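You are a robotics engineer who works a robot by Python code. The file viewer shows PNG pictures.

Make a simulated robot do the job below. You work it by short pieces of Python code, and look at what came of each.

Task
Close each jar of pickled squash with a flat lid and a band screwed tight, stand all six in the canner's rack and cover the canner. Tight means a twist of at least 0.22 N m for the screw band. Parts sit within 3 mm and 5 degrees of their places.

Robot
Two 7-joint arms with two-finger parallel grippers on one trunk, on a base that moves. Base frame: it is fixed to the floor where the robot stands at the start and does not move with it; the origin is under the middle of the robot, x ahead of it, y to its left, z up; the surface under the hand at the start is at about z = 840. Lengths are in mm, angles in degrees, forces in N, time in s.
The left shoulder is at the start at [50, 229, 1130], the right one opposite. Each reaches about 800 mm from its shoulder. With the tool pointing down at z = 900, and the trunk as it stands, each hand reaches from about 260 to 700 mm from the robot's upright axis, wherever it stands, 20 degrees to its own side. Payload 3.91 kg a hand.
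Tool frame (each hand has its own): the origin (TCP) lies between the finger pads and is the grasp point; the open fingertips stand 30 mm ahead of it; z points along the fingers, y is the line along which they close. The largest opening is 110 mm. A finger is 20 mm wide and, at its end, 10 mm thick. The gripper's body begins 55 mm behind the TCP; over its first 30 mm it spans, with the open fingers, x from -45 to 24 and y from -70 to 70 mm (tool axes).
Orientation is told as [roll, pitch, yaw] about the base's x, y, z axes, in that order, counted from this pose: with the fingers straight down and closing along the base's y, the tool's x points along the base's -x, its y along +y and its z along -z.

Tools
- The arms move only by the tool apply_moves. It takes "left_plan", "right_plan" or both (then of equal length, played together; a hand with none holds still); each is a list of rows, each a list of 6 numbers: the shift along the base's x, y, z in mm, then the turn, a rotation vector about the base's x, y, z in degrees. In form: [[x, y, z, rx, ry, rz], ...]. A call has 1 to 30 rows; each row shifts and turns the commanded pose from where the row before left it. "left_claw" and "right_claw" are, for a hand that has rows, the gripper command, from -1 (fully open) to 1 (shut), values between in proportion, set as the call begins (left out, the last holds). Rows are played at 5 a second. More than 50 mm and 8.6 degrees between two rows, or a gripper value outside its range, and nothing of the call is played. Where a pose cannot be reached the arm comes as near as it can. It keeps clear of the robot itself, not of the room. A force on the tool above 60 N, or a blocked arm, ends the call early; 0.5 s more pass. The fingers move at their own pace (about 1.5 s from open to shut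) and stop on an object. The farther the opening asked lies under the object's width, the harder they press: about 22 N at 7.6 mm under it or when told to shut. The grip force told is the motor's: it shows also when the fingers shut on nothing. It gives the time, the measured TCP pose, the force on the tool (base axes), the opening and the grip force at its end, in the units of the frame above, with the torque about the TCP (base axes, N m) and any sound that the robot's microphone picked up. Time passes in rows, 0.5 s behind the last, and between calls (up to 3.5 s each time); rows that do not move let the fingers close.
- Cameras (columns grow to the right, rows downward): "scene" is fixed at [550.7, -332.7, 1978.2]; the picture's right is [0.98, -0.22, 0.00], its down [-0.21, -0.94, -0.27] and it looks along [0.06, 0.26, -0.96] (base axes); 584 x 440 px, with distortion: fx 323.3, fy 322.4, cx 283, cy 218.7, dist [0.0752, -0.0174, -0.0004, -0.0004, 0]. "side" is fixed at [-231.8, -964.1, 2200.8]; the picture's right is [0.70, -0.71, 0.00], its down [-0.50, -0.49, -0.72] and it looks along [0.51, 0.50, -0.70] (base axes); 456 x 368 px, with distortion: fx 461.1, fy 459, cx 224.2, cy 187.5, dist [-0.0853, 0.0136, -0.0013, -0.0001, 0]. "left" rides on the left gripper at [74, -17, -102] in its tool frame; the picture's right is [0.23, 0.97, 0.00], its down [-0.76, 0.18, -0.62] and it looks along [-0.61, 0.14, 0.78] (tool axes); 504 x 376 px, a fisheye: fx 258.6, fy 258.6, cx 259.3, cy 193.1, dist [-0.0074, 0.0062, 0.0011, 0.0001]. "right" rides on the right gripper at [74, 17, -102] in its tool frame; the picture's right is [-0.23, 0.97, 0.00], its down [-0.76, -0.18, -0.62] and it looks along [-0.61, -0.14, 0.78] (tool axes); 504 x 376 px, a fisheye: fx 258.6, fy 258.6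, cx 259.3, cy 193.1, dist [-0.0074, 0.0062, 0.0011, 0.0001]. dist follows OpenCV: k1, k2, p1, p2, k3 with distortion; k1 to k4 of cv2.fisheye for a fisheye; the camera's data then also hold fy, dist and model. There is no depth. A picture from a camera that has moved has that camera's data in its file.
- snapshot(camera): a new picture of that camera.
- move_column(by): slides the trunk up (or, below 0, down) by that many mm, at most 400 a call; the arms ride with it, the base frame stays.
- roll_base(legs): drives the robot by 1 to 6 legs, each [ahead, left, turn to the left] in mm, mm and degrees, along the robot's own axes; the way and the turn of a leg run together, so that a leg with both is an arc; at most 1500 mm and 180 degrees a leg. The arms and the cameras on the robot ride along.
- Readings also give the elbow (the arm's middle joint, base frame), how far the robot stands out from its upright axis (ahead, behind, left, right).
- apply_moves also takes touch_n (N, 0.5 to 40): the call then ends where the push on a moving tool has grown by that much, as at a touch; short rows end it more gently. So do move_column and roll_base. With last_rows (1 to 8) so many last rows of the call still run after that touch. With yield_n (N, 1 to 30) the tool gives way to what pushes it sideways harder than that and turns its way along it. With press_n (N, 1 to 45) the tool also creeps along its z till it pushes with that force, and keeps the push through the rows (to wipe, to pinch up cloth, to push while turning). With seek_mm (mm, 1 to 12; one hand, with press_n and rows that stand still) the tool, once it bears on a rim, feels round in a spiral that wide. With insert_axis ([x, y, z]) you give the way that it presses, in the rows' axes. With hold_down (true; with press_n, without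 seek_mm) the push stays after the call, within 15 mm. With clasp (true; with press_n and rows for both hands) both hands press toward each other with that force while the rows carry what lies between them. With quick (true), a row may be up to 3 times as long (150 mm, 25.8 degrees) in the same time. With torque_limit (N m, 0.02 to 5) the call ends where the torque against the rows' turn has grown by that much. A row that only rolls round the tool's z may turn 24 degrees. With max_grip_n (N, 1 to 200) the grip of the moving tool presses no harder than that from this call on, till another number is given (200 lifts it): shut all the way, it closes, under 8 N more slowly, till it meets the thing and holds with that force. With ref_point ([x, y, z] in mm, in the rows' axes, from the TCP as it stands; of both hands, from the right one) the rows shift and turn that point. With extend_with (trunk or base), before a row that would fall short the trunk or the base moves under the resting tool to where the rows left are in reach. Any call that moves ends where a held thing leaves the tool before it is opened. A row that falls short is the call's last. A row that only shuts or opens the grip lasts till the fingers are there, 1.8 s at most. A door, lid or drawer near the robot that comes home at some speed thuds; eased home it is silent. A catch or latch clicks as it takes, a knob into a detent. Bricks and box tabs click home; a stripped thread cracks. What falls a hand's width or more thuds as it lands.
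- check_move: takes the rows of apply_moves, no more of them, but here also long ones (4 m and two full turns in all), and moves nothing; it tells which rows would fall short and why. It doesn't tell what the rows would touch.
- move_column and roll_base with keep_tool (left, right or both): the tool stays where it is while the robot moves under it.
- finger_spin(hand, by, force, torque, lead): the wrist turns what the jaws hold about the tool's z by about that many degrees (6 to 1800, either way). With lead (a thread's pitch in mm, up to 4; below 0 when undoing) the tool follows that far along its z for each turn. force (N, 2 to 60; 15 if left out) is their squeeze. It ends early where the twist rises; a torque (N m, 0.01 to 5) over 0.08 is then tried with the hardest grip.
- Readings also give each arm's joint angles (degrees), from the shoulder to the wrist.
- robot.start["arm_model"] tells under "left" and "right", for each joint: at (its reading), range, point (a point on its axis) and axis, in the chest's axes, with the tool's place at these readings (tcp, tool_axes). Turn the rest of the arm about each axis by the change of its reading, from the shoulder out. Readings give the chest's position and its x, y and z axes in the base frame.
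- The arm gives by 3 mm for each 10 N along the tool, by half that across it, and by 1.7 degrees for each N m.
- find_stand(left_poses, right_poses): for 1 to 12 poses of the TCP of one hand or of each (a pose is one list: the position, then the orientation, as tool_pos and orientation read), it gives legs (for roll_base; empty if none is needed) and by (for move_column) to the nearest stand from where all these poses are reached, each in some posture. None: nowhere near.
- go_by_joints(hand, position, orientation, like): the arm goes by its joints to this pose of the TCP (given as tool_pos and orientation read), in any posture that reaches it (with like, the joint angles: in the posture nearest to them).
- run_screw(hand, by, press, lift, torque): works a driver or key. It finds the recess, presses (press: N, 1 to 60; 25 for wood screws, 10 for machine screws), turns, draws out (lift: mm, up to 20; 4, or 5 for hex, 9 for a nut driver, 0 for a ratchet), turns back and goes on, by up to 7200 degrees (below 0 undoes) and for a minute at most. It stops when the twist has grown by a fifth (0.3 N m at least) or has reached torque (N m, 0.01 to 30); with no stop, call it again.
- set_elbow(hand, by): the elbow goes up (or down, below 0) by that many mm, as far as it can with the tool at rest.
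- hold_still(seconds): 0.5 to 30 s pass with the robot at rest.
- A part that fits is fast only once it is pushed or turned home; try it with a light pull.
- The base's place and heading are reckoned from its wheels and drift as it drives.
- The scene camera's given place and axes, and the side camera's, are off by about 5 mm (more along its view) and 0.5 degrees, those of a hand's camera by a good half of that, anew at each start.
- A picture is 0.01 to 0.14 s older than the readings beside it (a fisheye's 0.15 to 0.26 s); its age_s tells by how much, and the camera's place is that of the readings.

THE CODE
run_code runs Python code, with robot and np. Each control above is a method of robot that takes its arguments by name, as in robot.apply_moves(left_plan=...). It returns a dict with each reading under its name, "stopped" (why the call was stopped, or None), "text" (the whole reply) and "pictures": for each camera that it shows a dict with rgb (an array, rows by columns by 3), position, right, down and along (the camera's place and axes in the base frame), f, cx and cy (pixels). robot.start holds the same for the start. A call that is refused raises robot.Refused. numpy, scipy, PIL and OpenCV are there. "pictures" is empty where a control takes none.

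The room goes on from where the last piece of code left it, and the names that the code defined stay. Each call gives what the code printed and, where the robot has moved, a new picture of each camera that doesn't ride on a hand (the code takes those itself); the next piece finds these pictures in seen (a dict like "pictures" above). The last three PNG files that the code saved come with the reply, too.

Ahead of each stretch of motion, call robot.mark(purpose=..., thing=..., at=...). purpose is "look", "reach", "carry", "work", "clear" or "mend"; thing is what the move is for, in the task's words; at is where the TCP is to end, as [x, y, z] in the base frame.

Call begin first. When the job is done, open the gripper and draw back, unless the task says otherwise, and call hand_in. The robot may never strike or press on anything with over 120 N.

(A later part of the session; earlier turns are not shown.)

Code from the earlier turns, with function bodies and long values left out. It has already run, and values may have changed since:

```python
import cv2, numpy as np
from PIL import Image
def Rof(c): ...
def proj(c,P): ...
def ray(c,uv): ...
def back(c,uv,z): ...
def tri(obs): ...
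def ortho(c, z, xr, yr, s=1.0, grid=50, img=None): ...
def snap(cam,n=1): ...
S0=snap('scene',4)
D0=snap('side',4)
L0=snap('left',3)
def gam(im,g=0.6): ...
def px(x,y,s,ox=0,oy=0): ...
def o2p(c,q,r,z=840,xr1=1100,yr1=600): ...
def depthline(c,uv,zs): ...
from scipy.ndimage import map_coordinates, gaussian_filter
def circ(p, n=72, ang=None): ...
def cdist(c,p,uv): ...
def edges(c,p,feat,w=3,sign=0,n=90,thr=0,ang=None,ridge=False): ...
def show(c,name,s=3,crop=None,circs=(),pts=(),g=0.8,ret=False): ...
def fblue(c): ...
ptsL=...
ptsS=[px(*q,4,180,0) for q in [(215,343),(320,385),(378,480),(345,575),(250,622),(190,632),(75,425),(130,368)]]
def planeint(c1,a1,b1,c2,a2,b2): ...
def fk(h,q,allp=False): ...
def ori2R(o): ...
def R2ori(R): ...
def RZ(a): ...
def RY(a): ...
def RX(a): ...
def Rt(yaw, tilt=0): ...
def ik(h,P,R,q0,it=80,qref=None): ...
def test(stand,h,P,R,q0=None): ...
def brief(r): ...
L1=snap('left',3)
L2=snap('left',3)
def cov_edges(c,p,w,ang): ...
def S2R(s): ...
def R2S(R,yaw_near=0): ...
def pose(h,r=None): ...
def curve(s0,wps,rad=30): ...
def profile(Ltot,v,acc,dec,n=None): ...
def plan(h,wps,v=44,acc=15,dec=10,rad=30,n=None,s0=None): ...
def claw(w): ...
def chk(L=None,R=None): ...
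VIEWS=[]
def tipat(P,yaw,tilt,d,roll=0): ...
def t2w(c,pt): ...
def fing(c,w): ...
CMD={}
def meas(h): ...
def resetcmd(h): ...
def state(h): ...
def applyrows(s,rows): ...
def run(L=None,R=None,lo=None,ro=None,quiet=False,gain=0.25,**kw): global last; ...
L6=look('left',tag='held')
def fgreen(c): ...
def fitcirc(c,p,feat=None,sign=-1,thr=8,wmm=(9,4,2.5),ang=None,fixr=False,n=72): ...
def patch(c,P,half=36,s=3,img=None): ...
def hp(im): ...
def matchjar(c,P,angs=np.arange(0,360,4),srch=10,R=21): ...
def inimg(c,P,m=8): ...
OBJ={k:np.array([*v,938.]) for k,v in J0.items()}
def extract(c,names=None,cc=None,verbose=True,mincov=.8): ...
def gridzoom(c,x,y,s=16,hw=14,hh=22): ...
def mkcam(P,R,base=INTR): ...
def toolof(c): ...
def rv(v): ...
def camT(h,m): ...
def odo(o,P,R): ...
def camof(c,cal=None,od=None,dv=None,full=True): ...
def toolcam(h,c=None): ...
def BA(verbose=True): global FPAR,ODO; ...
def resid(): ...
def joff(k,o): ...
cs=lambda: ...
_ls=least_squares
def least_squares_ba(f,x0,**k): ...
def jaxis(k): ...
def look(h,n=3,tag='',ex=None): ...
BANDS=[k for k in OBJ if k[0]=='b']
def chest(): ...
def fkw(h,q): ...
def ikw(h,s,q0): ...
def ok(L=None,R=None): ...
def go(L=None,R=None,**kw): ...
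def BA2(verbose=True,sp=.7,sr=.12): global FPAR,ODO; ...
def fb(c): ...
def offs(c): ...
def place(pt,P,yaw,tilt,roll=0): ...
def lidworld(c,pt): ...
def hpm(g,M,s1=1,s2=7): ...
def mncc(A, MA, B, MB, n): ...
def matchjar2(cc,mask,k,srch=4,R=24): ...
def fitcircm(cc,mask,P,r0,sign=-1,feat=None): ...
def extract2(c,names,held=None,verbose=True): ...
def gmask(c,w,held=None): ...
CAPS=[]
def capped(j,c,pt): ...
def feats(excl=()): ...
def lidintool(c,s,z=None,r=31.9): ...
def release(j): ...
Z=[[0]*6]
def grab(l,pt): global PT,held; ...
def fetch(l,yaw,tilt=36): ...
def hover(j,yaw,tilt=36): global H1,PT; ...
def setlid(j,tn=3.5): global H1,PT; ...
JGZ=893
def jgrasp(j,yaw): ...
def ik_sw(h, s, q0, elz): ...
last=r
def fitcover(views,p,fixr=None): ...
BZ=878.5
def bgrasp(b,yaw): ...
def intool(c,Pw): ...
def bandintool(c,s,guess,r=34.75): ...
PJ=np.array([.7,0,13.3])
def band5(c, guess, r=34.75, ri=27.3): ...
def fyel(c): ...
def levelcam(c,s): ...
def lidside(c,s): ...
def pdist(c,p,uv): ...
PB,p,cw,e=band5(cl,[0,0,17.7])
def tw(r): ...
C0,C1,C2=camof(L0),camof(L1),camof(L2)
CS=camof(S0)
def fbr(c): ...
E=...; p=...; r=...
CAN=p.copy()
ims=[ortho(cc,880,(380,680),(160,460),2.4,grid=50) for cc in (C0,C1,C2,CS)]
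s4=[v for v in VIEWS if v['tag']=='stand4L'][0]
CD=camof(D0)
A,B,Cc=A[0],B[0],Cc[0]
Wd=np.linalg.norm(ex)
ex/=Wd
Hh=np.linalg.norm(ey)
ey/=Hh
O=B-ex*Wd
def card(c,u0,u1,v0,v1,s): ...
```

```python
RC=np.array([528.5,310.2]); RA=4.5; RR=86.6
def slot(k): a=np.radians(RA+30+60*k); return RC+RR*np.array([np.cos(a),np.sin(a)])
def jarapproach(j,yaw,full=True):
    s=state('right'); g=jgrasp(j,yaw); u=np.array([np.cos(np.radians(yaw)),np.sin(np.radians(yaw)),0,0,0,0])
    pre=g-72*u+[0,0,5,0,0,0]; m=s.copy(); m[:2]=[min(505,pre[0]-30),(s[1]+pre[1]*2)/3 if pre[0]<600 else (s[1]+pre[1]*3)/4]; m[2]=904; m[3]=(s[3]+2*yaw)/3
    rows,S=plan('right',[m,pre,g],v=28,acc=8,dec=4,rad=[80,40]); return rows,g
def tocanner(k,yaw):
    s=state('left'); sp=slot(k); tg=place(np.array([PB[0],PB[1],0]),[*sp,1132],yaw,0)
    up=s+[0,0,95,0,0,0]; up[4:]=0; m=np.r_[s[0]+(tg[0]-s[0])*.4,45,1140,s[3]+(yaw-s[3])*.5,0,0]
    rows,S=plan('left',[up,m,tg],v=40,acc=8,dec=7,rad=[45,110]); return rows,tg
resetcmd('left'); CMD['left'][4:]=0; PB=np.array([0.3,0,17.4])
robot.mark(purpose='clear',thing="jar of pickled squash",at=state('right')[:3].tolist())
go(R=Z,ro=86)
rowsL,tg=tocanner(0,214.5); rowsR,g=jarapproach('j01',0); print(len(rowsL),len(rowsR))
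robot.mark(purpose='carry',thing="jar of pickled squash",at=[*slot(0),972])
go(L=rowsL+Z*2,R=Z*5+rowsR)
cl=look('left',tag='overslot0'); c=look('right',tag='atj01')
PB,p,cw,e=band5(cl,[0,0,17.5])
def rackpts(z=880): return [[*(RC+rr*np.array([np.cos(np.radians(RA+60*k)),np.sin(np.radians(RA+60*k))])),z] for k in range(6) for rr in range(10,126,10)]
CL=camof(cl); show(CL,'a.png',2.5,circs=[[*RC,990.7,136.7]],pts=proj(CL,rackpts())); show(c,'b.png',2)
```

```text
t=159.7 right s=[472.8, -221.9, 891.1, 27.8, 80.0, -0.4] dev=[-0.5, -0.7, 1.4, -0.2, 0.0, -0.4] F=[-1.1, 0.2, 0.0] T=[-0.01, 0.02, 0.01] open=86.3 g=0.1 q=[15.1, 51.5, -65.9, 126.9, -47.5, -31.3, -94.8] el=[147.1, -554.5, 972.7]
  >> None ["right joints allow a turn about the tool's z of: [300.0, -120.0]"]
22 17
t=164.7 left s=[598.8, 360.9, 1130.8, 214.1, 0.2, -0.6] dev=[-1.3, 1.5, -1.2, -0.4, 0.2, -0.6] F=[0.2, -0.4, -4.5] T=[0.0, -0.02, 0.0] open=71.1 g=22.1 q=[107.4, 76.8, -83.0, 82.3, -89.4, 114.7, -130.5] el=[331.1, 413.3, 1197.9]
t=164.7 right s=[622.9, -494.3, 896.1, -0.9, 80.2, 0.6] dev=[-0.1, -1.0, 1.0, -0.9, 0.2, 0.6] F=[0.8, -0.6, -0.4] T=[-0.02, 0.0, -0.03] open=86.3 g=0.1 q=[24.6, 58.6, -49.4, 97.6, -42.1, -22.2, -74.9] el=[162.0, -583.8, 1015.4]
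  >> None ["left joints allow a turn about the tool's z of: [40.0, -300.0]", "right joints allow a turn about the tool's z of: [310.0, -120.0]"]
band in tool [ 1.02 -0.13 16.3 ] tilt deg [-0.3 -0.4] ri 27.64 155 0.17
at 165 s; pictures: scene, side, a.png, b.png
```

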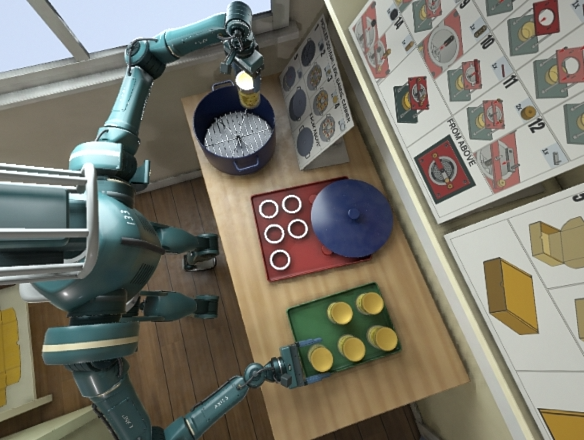

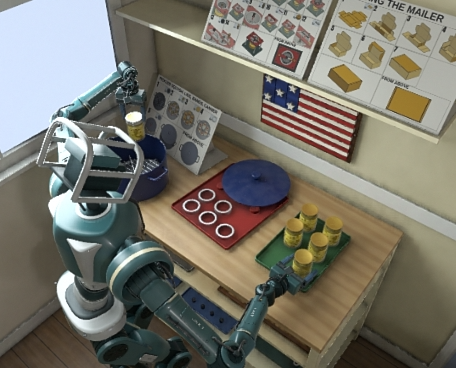

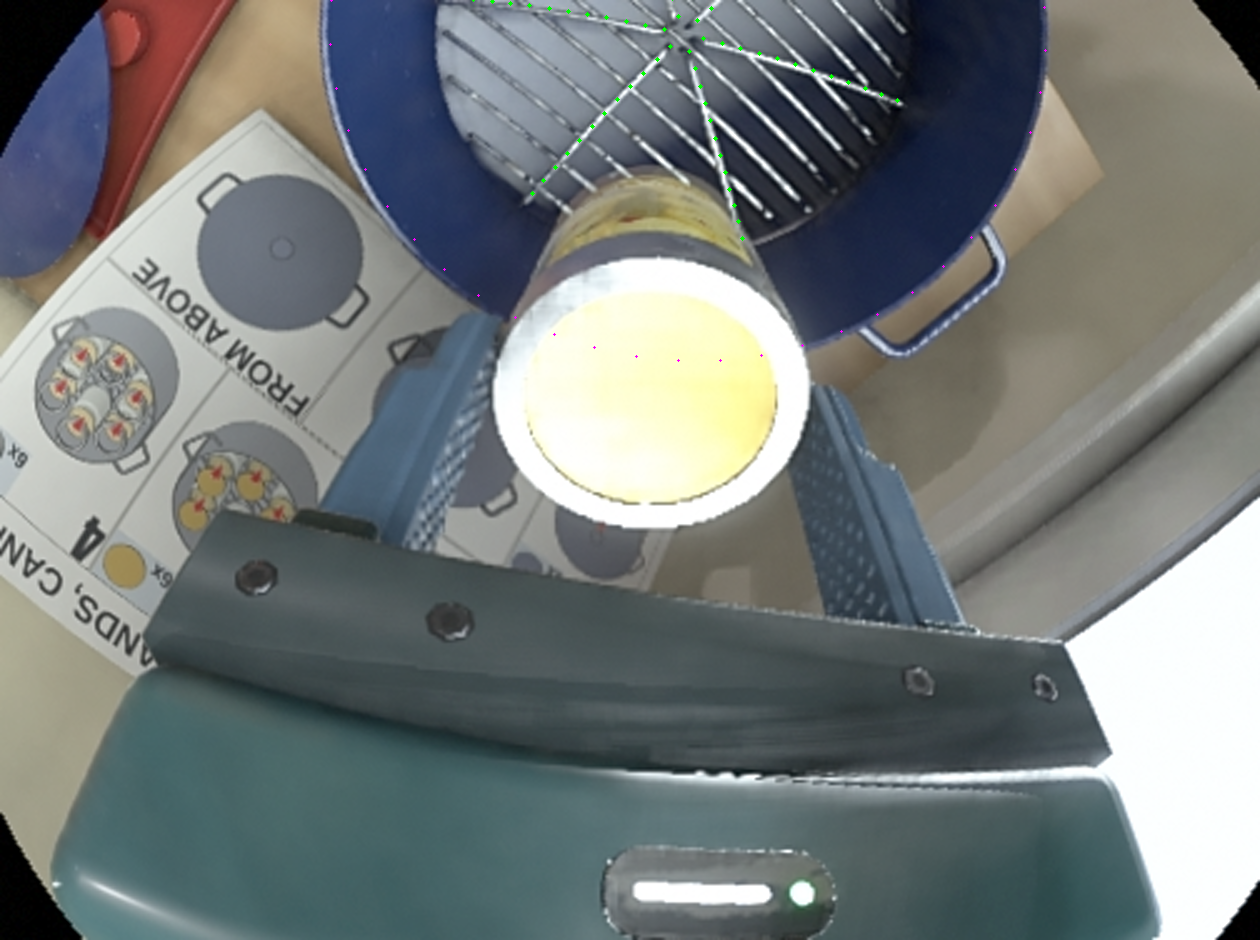

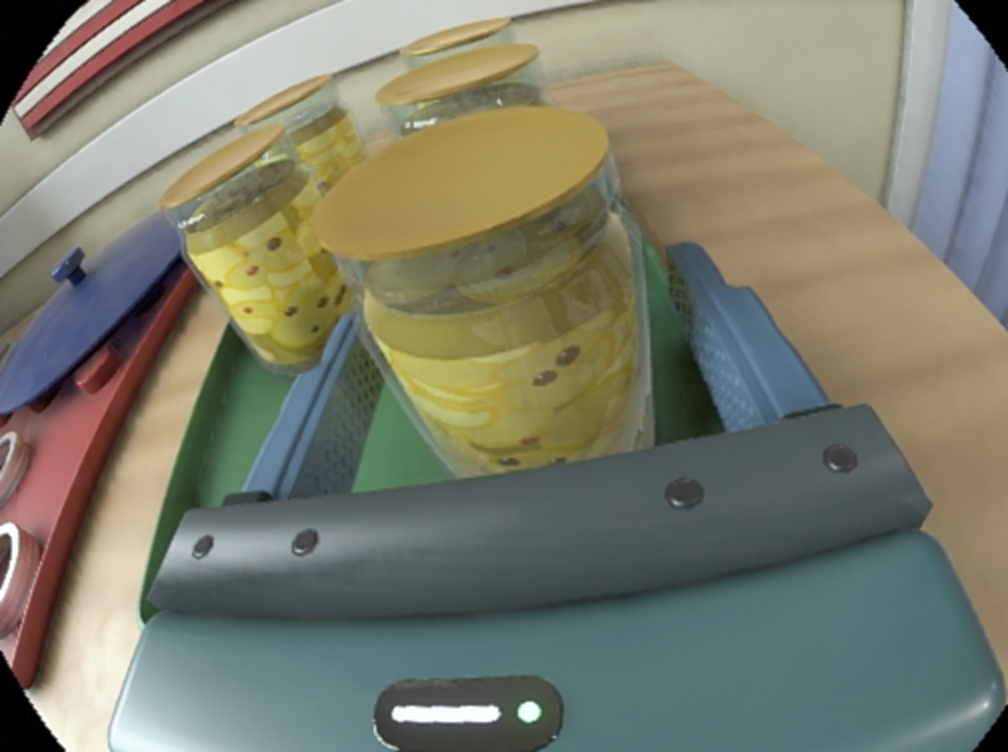

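```python
def spokeobs(cc,mask,RCx,RAx,z,w=2.0,ks=range(6)):
    fe=fbr(cc); out=[]
    for k in ks:
        a=np.radians(RAx+60*k); u=np.array([np.cos(a),np.sin(a),0]); v=np.array([-u[1],u[0],0])
        for r0 in (25,55,85):
            rr=np.arange(r0,r0+32,1.); offs_=np.arange(-5,5.01,.1)
            P=np.r_[RCx,z]+rr[None,:,None]*u+offs_[:,None,None]*v
            # must be seen through the canner's mouth
            t=(991-z)/(cc['position'][2]-z); Q=P[50]+(cc['position']-P[50])*t
            uv=proj(cc,P); okk=(np.linalg.norm(Q[:,:2]-RCx,axis=1)<130)&(uv[50,:,0]>3)&(uv[50,:,0]<fe.shape[1]-4)&(uv[50,:,1]>3)&(uv[50,:,1]<fe.shape[0]-4)
            if okk.any() and mask is not None: okk[okk]&=mask[np.round(uv[50,okk,1]).astype(int),np.round(uv[50,okk,0]).astype(int)]>0
            if okk.sum()<20: continue
            pr=np.median(map_coordinates(fe,[uv[:,okk,1],uv[:,okk,0]],order=1),axis=1); pr=gaussian_filter(pr,3); i=pr.argmax()
            if 5<i<95 and pr[i]-np.median(pr)>12: out.append((k,proj(cc,np.r_[RCx,z]+rr[okk].mean()*u+offs_[i]*v)))
    return out
def spokeres(cc,obs,RCx,RAx,z):
    res=[]
    for k,uv in obs:
        a=np.radians(RAx+60*k); P=back(cc,uv,z)[0]; res.append((P[:2]-RCx)@[-np.sin(a),np.cos(a)])
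    return np.array(res)
def jarhull(c,PB):
    tc=toolcam('left'); t=np.linspace(0,2*np.pi,40)
    return proj(tc,np.array([[PB[0]+36*np.cos(a),PB[1]+36*np.sin(a),z] for a in t for z in(PB[2],PB[2]+104)]))
OS0=cl; m0=gmask(cl,71,jarhull(cl,PB))
SV=[(C0,gmask(L0,110)),(C1,gmask(L1,110)),(C2,gmask(L2,110)),(CL,m0)]
SO=[spokeobs(cc,m,RC,RA,880) for cc,m in SV]; print([len(o) for o in SO])
r=_ls(lambda x:np.concatenate([spokeres(cc,o,x[:2],x[2],x[3])*w for (cc,m),o,w in zip(SV,SO,(.5,.5,.5,1))]),[*RC,RA,880],loss='cauchy',f_scale=.7); print(r.x.round(2),r.fun.round(1))
r1=_ls(lambda x:spokeres(CL,SO[3],x[:2],x[2],r.x[3]),[*RC,RA],loss='cauchy',f_scale=.7); print('this view',r1.x.round(2),r1.fun.round(1))
e=edges(CL,[*RC,990.7,137.5],fblue(CL),3,-1,thr=4,n=120); e=e[m0[np.round(e[:,1]).astype(int),np.round(e[:,0]).astype(int)]>0]
r2=_ls(lambda x:cdist(CL,[x[0],x[1],990.7,x[2]],e),[*RC,137],loss='cauchy',f_scale=.5); print('rim outer',r2.x.round(2),len(e))
print('jar axis',(CL['tool'][0]+CL['tool'][1]@[PB[0],PB[1],120]).round(1),CL['tool'][0].round(1),slot(0))
show(CL,'a.png',4,(120,0,430,150),pts=[uv for k,uv in SO[3]]+list(e))
```

```text
[10, 13, 12, 9]
[530.04 310.71   4.68 882.71] [ 0.4  0.2  0.2  0.2  0.2  0.1 -0.1 -0.  -0.3  0.3  0.3  0.2  0.3  0.4
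  0.1  0.   0.2  0.1  0.  -0.2 -0.1  0.1  0.   0.2 -0.   0.1  0.3  0.1
  0.1  0.5  0.5  0.3  0.1 -0.  -0.1 -0.4 -0.5 -0.3 -0.5 -0.7 -0.4 -0.2
 -0.1  0.5]
this view [530.71 310.33   4.78] [-0.  -0.1  0.   0.2 -0.  -0.1  0.1  0.   0.1]
rim outer [530.01 310.92 138.57] 27
jar axis [ 598.2  359.9 1011.4] [ 599.5  360.1 1131.4] [599.86932793 359.25078012]
at 165 s; pictures: a.png
```

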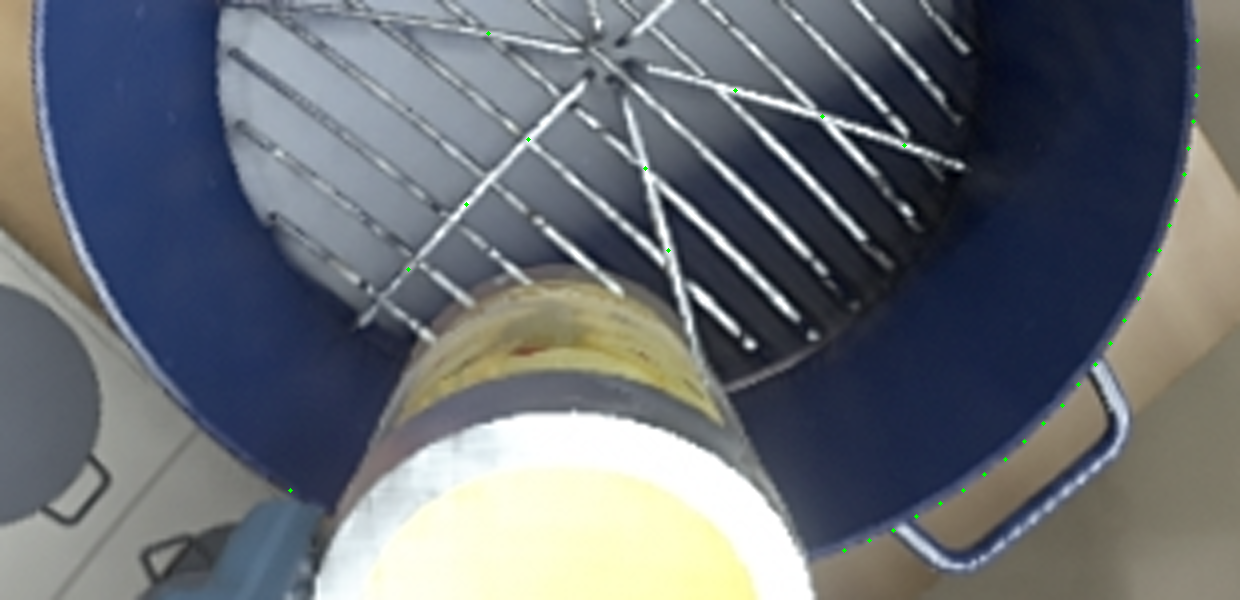

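```python
RC=np.array([530.3,310.6]); RA=4.7; RR=86.8
import inspect
print(state('left'),state('right'),meas('left'),meas('right'))
print([slot(k) for k in range(6)])
```

```text
[ 600.116  359.422 1132.     214.5      0.       0.   ] [ 6.23029877e+02 -4.93272178e+02  8.95084000e+02  1.00000000e-03
  8.00000000e+01 -1.02180949e-14] [ 5.9880e+02  3.6090e+02  1.1308e+03  2.1410e+02  2.0000e-01 -6.0000e-01] [ 6.229e+02 -4.943e+02  8.961e+02 -9.000e-01  8.020e+01  6.000e-01]
[array([601.66210276, 360.01346263]), array([523.18773745, 397.10812518]), array([451.82563469, 347.69466254]), array([458.93789724, 261.18653737]), array([537.41226255, 224.09187482]), array([608.77436531, 273.50533746])]
at 165 s; pictures: none, as the robot has not moved
```

```python
cl=look('left',tag='slot0hover'); cr=look('right',tag='atj01b')
ccl=camof(cl); ccr=camof(cr)
print(intool(cr,[*jaxis('j01'),JGZ]), PJ, PB)
P,R=ccl['tool']; print(P, P+R@np.array(PB))
show(ccl,'l.png',2,circs=[[*RC,990.7,138.5],[*slot(0),856,36],[*slot(1),856,36],[*slot(5),856,36]])
show(ccr,'r.png',2,circs=[[*jaxis('j01'),946,31.75]])
```

```text
[-1.3513285  -0.97680964 12.53329292] [ 0.7  0.  13.3] [ 1.02397569 -0.13206345 16.29507259]
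[ 599.54564753  360.10306573 1131.40775594] [ 598.69236489  359.48761712 1115.11393842]
at 165 s; pictures: l.png, r.png
```

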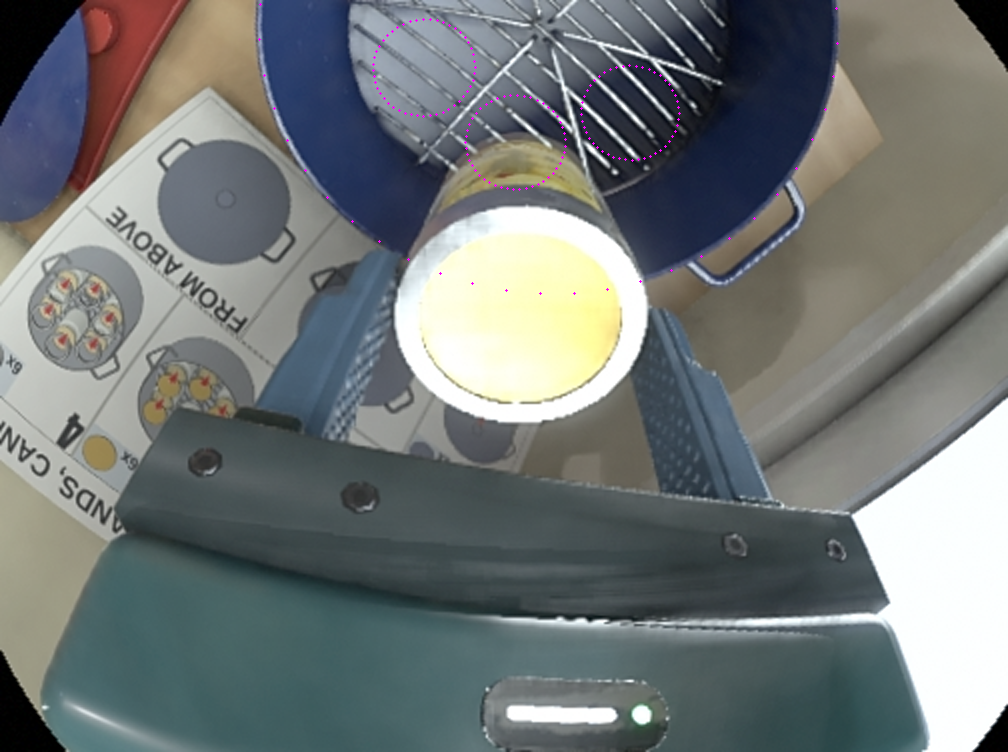

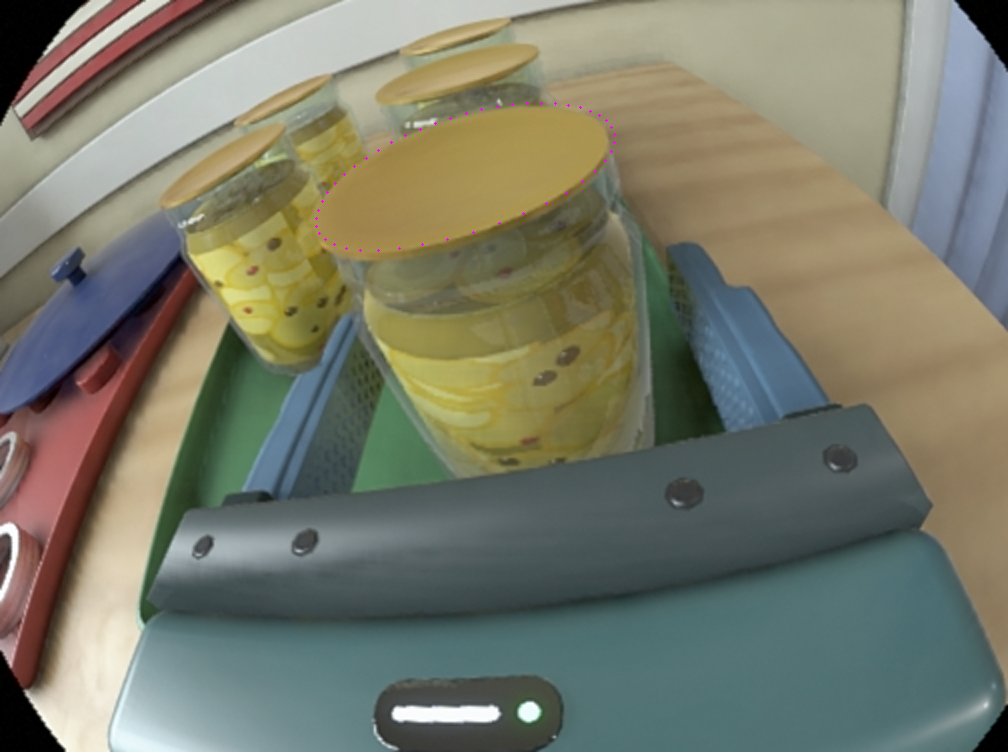

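```python
p,cw,e=lidside(cr,meas('right')); print(p)
show(cw,'r.png',2,circs=[[*p[:2],p[2],31.75]],pts=e)
print(OBJ.keys()); print(BANDS,CAPS)
print({k:OBJ[k] for k in OBJ if k[0] in 'b'},BZ)
print(last['text'])
```

```text
lid in right hand [16.69  2.55 47.22] 31 42
[16.72546105  2.28808693 47.22059513 31.75      ]
dict_keys(['j00', 'j10', 'j20', 'j01', 'j11', 'j21', 'b00', 'b01', 'b02', 'b10', 'b11', 'b12', 'l00', 'l01', 'l02', 'l10', 'l11', 'l12', 'c21', 'c11', 'c01', 'c20', 'c10', 'c00'])
['b00', 'b01', 'b02', 'b10', 'b11'] ['c21', 'c11', 'c01', 'c20', 'c10']
{'b00': array([582.45977004,  18.25717654, 860.26435999]), 'b01': array([582.20681143, -75.82335668, 860.26435999]), 'b02': array([ 582.04172717, -169.77090002,  860.26435999]), 'b10': array([667.53087544,  18.02106912, 860.26435999]), 'b11': array([667.12146805, -76.00007445, 860.26435999]), 'b12': array([ 666.94384583, -169.93464581,  860.26435999])} 878.5
time: 164.7
left_tool_pos: [598.8, 360.9, 1130.8]
left_orientation: [0.6, 0.2, 34.1]
left_contact_force: [0.2, -0.4, -4.5]
left_mean force: [-0.02, 0.19, -3.91]
left_torque: [0.0, -0.02, 0.0]
left_opening: 71.1
left_grasp_force: 22.1
left_joint angles: [107.4, 76.8, -83.0, 82.3, -89.4, 114.7, -130.5]
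left_elbow: [331.1, 413.3, 1197.9]
right_tool_pos: [622.9, -494.3, 896.1]
right_orientation: [-0.6, 80.2, 179.1]
right_contact_force: [0.8, -0.6, -0.4]
right_mean force: [0.05, -0.04, 0.02]
right_torque: [-0.02, 0.0, -0.03]
right_opening: 86.3
right_grasp_force: 0.1
right_joint angles: [24.6, 58.6, -49.4, 97.6, -42.1, -22.2, -74.9]
right_elbow: [162.0, -583.8, 1015.4]
left joints allow a turn about the tool's z of: [40.0, -300.0]
right joints allow a turn about the tool's z of: [310.0, -120.0]
trunk travel left (down, up): [-390.0, 113.0]
robot x, y, heading: [109.3, -84.9, -9.3]
stands out: [613.0, 295.0, 580.0, 557.0]
chest position: [110.9, -83.7, 1168.2]
chest axes: [[0.9861, -0.1663, -0.0003], [0.1663, 0.9861, -0.0003], [0.0003, 0.0003, 1.0]]
stops so far: 1
at 165 s; pictures: r.png
```

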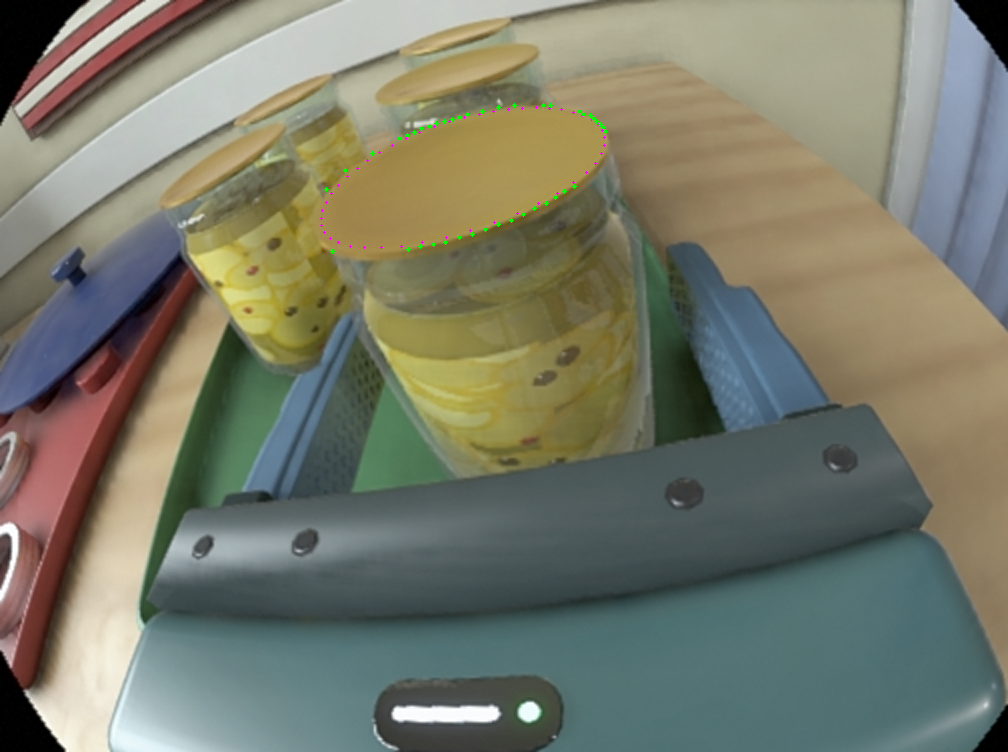

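```python
tg=place(np.array([PB[0],PB[1],0]),[*slot(0),988],214.7,0)
s=state('left'); mid=tg.copy(); mid[2]=1075
rows,S=plan('left',[mid,tg],v=26,acc=7,dec=5,rad=30)
print(len(rows),tg)
robot.mark(purpose='carry',thing='closed jar into the canner rack',at=tg[:3].tolist())
r=go(L=rows+Z,R=[[0,1.8,0,0,0,0]],ro=0,max_grip_n=200)
cl=look('left',tag='slot0low'); ccl=camof(cl); P,R=ccl['tool']; print(P+R@np.array(PB),slot(0))
show(ccl,'l.png',2,circs=[[*RC,990.7,138.5],[*slot(0),856,36],[*slot(1),856,36],[*slot(5),856,36]])
cr=look('right',tag='heldj01'); p,cw,e=lidside(cr,meas('right')); show(cw,'r.png',2,circs=[[*p[:2],p[2],31.75]],pts=e)
```

```text
10 [602.42877725 360.70496621 988.         214.7          0.
   0.        ]
t=167.1 left s=[601.6, 363.8, 986.6, 214.1, 0.2, -0.6] dev=[-0.8, 3.1, -1.4, -0.6, 0.2, -0.6] F=[-0.1, 0.1, -4.2] T=[0.0, -0.01, -0.01] open=71.1 g=22.3 q=[92.2, 82.3, -91.5, 88.6, -89.9, 91.1, -130.1] el=[308.1, 424.9, 1171.8]
t=167.1 right s=[622.2, -491.7, 897.0, -0.8, 80.1, 0.2] dev=[-0.8, -0.2, 1.9, -0.8, 0.1, 0.2] F=[-1.5, -0.8, 0.9] T=[0.01, -0.02, -0.01] open=68.9 g=22.4 q=[24.4, 58.2, -49.7, 97.7, -42.1, -23.1, -75.3] el=[161.7, -583.1, 1014.3]
  >> None ["left joints allow a turn about the tool's z of: [40.0, -300.0]", "right joints allow a turn about the tool's z of: [310.0, -120.0]"]
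[601.59283887 361.76352982 970.37198652] [601.66210276 360.01346263]
lid in right hand [13.28  1.8  49.44] 19 23
at 167 s; pictures: scene, side, l.png, r.png
```

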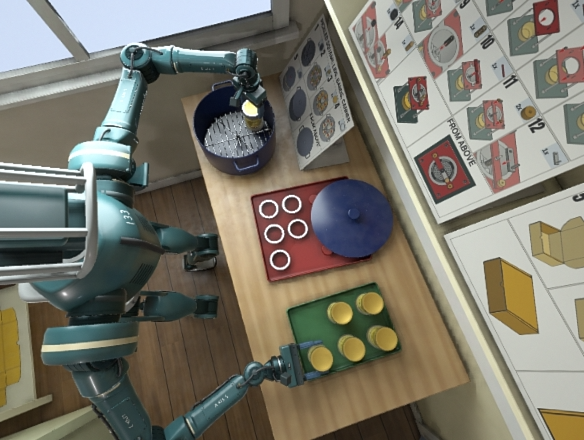

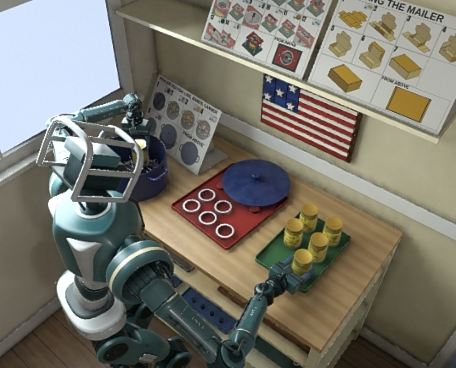

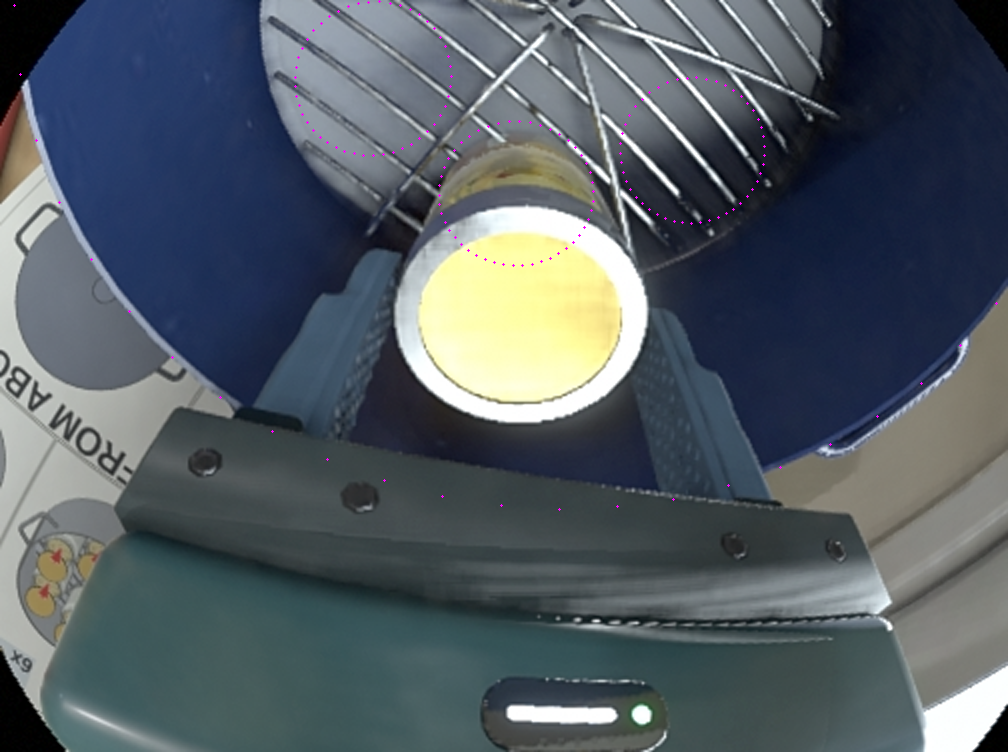

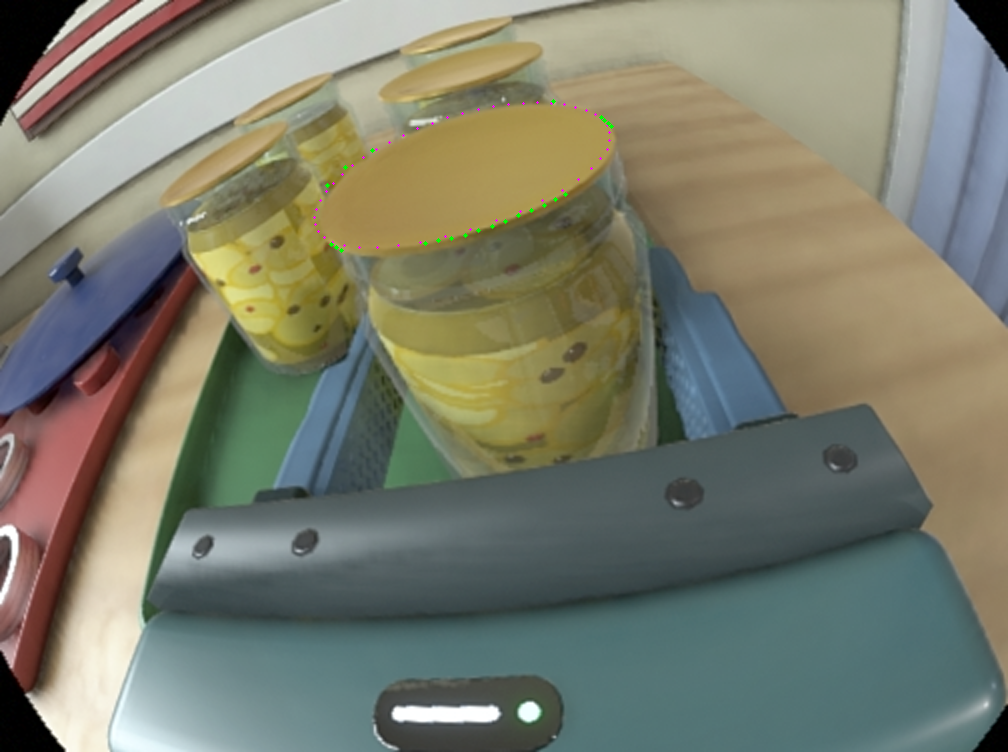

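```python
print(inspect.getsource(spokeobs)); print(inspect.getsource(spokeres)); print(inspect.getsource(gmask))
mask=gmask(cl,cl['open']); cv2.fillConvexPoly(mask,cv2.convexHull(np.round(jarhull(cl,PB)).astype(np.int32)),0)
ob=spokeobs(ccl,mask,RC,RA,882.7); print(type(ob),len(ob))
```

```text
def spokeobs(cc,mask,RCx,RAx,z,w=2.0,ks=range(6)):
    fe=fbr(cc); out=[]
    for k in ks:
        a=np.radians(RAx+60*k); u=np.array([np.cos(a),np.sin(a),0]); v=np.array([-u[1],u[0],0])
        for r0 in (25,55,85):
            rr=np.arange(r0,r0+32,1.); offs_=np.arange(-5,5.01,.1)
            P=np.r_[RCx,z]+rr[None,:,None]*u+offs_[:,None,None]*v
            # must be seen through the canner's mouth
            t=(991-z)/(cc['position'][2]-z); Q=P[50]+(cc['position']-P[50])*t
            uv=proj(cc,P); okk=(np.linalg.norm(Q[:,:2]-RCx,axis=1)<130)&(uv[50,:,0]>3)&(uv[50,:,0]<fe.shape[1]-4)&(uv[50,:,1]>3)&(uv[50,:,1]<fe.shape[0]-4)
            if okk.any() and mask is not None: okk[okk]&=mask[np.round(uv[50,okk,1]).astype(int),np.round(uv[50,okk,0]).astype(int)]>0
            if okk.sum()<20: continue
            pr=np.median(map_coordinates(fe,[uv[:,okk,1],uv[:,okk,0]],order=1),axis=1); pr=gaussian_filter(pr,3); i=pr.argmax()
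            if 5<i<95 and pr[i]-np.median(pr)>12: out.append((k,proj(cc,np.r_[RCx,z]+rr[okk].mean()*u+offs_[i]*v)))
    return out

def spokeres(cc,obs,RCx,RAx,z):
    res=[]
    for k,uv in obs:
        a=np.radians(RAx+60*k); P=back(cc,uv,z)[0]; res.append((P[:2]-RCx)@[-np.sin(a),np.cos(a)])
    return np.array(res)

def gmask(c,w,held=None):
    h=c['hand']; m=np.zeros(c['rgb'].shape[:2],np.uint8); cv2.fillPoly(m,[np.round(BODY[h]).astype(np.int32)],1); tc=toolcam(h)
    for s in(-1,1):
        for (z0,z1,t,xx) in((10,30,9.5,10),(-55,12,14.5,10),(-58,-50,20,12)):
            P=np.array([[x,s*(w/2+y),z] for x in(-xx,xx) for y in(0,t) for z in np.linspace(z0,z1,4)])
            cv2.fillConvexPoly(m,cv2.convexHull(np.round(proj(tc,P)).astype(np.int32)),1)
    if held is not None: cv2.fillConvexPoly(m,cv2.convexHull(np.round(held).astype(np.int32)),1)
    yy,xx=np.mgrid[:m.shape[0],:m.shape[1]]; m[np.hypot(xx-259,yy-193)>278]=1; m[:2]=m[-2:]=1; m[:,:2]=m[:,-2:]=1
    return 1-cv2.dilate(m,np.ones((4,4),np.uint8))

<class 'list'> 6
at 167 s; pictures: none, as the robot has not moved
```

```python
print([k for k,_ in ob],spokeres(ccl,ob,RC,RA,882.7).round(1))
P,R=ccl['tool']; print(P,R2S(R,214), P+R@np.array([PB[0],PB[1],104+17]))
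im=show(ccl,'',3,crop=(110,0,440,170),pts=[uv[0] for _,uv in ob]+[proj(ccl,np.r_[RC,882.7])[0]],ret=True); Image.fromarray(im).save('l.png')
sc=seen['scene']['rgb']; Image.fromarray(cv2.resize(sc[5:190,170:380],None,fx=5,fy=5,interpolation=cv2.INTER_CUBIC)).save('s.png')
```

```text
[0, 1, 1, 2, 2, 2] [ 0.1  0.1 -0.1 -0.5 -0.1  0.2]
[602.44860996 362.37958173 986.66565073] [ 2.14288609e+02  1.05948872e-01 -3.69833869e-01] [601.05212874 362.21284786 865.66941935]
at 167 s; pictures: l.png, s.png
```

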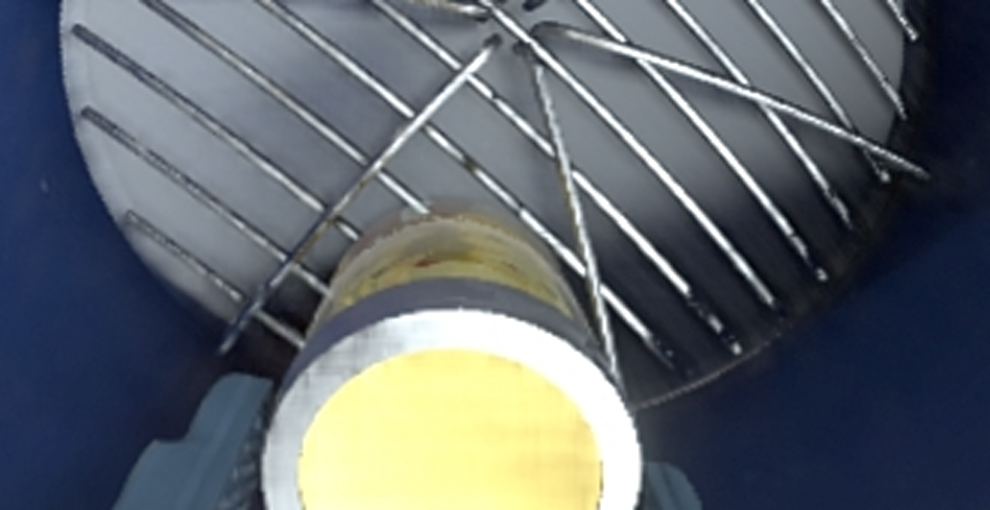

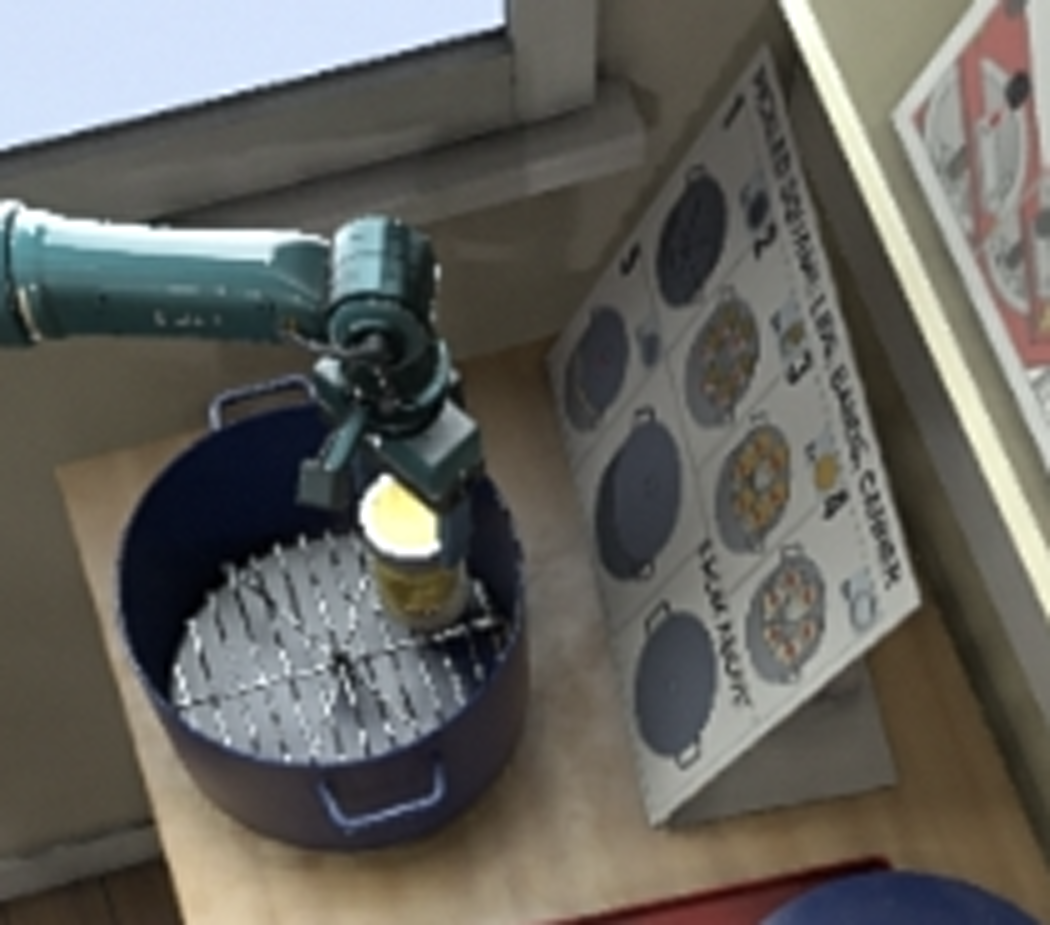

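```python
robot.mark(purpose='carry',thing='closed jar into the canner rack',at=[602.5,360.5,972])
r=go(L=[[0.4,-2,-5,0,0,0]]+[[0,0,-4,0,0,0]]*2+[[0,0,-3,0,0,0]]*5,touch_n=3)
print(r['text'][:400])
```

```text
t=168.8 left s=[602.0, 360.0, 972.6, 214.1, 0.1, -0.5] dev=[-0.8, 1.3, 12.6, -0.6, 0.1, -0.5] F=[-0.9, -0.7, -3.1] T=[-0.04, -0.01, -0.02] open=71.1 g=21.8 q=[90.5, 82.2, -92.1, 88.9, -90.1, 88.8, -129.6] el=[307.6, 423.5, 1170.6]
  >> stopped in row 6 (left hand): the force on the tool changed by as much as was asked; the commanded pose now lies on the row's line, as far along as the tool got ["left joints allow a turn about the tool's z of: [40.0, -300.0]", "stopped in row 6 (left hand): the force on the tool changed by as much as was asked; the commanded pose now lies on the row's line, as far along as the tool got"]
time: 168.8
left_tool_pos: [602.0, 360.0, 972.6]
left_orientation: [0.5, 0.1, 34.1]
left_contact_force: [-0.9, -0.7, -3.1]
left_torque: [-0.04, -0.01, -0.02]
left_opening: 71.1
left_grasp_force: 21.8
left_joint angles: [90.5, 82.2, -92.1, 88.9, -90.1, 88.8, -129.6]
left_elbow: [307.6, 423.5, 1170.6]
right_tool_pos: [622.2, -491.7, 897.0]
right_orientation: [-0.2, 80.1, 179.2]
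right_contact_force:
at 169 s; pictures: scene, side
```

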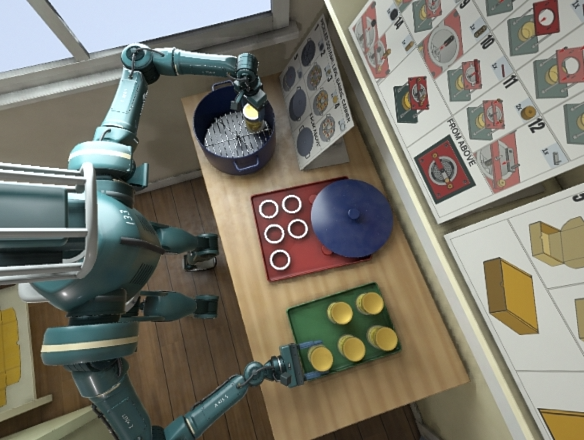

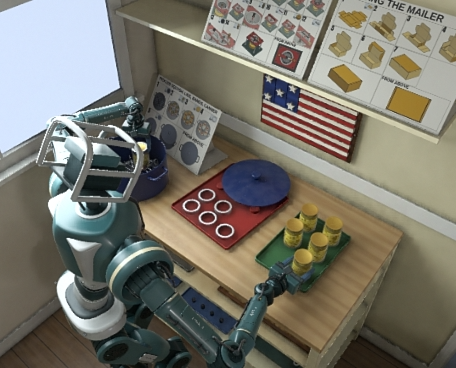

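```python
def toband(b,yaw,hz=912):
    s=state('left'); g=bgrasp(b,yaw); h=g.copy(); h[2]=hz
    up=s.copy(); up[2]=1075; up[4:]=0
    m=np.r_[s[0]*.4+min(g[0],600)*.6,105,1060,s[3]+(yaw-s[3])*.72,0,0]
    h2=h.copy(); h2[2]=hz+55
    rows,S=plan('left',[up,m,h2,h],v=42,acc=10,dec=7,rad=[40,90,45]); return rows,h,S
def towork(dz=1.5):
    s=state('right'); wk=place(PJ,[485,-215,JGZ],28,80); wk[2]=s[2]-5.4+dz
    up=s+[0,0,26,0,0,0]; up[4:]=[80,0]; w2=wk.copy(); w2[2]=up[2]
    rows,S=plan('right',[up,w2,wk],v=24,acc=5,dec=4,rad=[18,20]); return rows,wk,S
CMD['left'][2]=972.3; CMD['left'][3:]=[214.7,0,0]
rowsL,h,SL=toband('b10',405); rowsR,wk,SR=towork()
print(len(rowsL),len(rowsR)); print(SL.round(0)); print(SR.round(0)); print(state('right'))
print(robot.check_move(left_plan=[[0,0,-.6,0,0,0]]+Z*2+rowsL,right_plan=rowsR+Z*(3+len(rowsL)-len(rowsR)))['text'] if len(rowsL)+3>=len(rowsR) else 'len')
```

```text
33 20
[[ 602.  360.  982.  215.    0.    0.]
 [ 602.  360. 1002.  215.    0.    0.]
 [ 602.  360. 1031.  215.    0.    0.]
 [ 602.  355. 1069.  217.    0.    0.]
 [ 602.  341. 1074.  225.    0.    0.]
 [ 602.  328. 1073.  232.    0.    0.]
 [ 602.  314. 1072.  239.    0.    0.]
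 [ 602.  300. 1071.  247.    0.    0.]
 [ 602.  286. 1071.  254.    0.    0.]
 [ 602.  273. 1070.  262.    0.    0.]
 [ 602.  259. 1069.  269.    0.    0.]
 [ 601.  245. 1068.  276.    0.    0.]
 [ 601.  232. 1067.  284.    0.    0.]
 [ 601.  218. 1067.  291.    0.    0.]
 [ 601.  204. 1066.  298.    0.    0.]
 [ 601.  191. 1065.  306.    0.    0.]
 [ 601.  177. 1064.  313.    0.    0.]
 [ 601.  163. 1063.  320.    0.    0.]
 [ 601.  150. 1063.  328.    0.    0.]
 [ 601.  136. 1062.  335.    0.    0.]
 [ 602.  122. 1060.  342.    0.    0.]
 [ 605.  109. 1055.  350.    0.    0.]
 [ 610.   97. 1048.  357.    0.    0.]
 [ 617.   84. 1037.  364.    0.    0.]
 [ 626.   72. 1025.  372.    0.    0.]
 [ 635.   60. 1012.  379.    0.    0.]
 [ 644.   48.  999.  387.    0.    0.]
 [ 654.   36.  986.  394.    0.    0.]
 [ 661.   26.  974.  400.    0.    0.]
 [ 667.   19.  953.  404.    0.    0.]
 [ 668.   18.  933.  405.    0.    0.]
 [ 668.   18.  919.  405.    0.    0.]
 [ 668.   18.  912.  405.    0.    0.]]
[[ 623. -491.  900.    0.   80.   -0.]
 [ 623. -491.  909.    0.   80.   -0.]
 [ 619. -484.  920.    1.   80.   -0.]
 [ 610. -468.  921.    2.   80.    0.]
 [ 599. -448.  921.    4.   80.    0.]
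 [ 588. -428.  921.    7.   80.    0.]
 [ 577. -409.  921.    9.   80.    0.]
 [ 566. -389.  921.   11.   80.    0.]
 [ 555. -369.  921.   13.   80.    0.]
 [ 544. -349.  921.   15.   80.    0.]
 [ 533. -329.  921.   17.   80.    0.]
 [ 522. -310.  921.   19.   80.    0.]
 [ 511. -290.  921.   21.   80.    0.]
 [ 500. -270.  921.   23.   80.    0.]
 [ 489. -250.  921.   25.   80.    0.]
 [ 480. -234.  921.   27.   80.    0.]
 [ 474. -223.  914.   28.   80.    0.]
 [ 473. -221.  902.   28.   80.    0.]
 [ 473. -221.  895.   28.   80.    0.]
 [ 473. -221.  891.   28.   80.    0.]]
[ 6.23029877e+02 -4.91472178e+02  8.95084000e+02  1.00000000e-03
  8.00000000e+01 -1.02179978e-14]
Traceback (most recent call last):
  File "code89", line 14, in <module>
    print(robot.check_move(left_plan=[[0,0,-.6,0,0,0]]+Z*2+rowsL,right_plan=rowsR+Z*(3+len(rowsL)-len(rowsR)))['text'] if len(rowsL)+3>=len(rowsR) else 'len')
          ~~~~~~~~~~~~~~~~^^^^^^^^^^^^^^^^^^^^^^^^^^^^^^^^^^^^^^^^^^^^^^^^^^^^^^^^^^^^^^^^^^^^^^^^^^^^^^^^^^^^
Refused: the rows must be a list of 1 to 30 entries
at 169 s; pictures: none, as the robot has not moved
```

```python
def toband(b,yaw,hz=912):
    s=state('left'); g=bgrasp(b,yaw); h=g.copy(); h[2]=hz
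    up=s.copy(); up[2]=1068; up[4:]=0
    m=np.r_[s[0]*.4+min(g[0],600)*.6,105,1060,s[3]+(yaw-s[3])*.7,0,0]
    h2=h.copy(); h2[2]=hz+55
    rows,S=plan('left',[up,m,h2,h],v=42,acc=10,dec=7,rad=[35,90,45]); return rows,h,S
rowsL,h,SL=toband('b10',315); print(len(rowsL),len(rowsR)); print(SL.round(0))
L=[[0,0,-.6,0,0,0]]+Z*1+rowsL+Z
ok(L,rowsR)
```

```text
21 20
[[ 602.  360.  982.  215.    0.    0.]
 [ 602.  360. 1001.  215.    0.    0.]
 [ 602.  360. 1030.  215.    0.    0.]
 [ 602.  348. 1065.  218.    0.    0.]
 [ 602.  322. 1067.  225.    0.    0.]
 [ 602.  296. 1066.  232.    0.    0.]
 [ 602.  269. 1065.  240.    0.    0.]
 [ 601.  243. 1064.  247.    0.    0.]
 [ 601.  217. 1063.  254.    0.    0.]
 [ 601.  190. 1063.  261.    0.    0.]
 [ 601.  164. 1062.  269.    0.    0.]
 [ 603.  138. 1059.  276.    0.    0.]
 [ 608.  113. 1051.  283.    0.    0.]
 [ 617.   90. 1038.  291.    0.    0.]
 [ 630.   68. 1020.  298.    0.    0.]
 [ 646.   47.  998.  305.    0.    0.]
 [ 659.   29.  976.  311.    0.    0.]
 [ 666.   19.  953.  315.    0.    0.]
 [ 668.   18.  932.  315.    0.    0.]
 [ 668.   18.  919.  315.    0.    0.]
 [ 668.   18.  912.  315.    0.    0.]]
at 169 s; pictures: scene, side
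```

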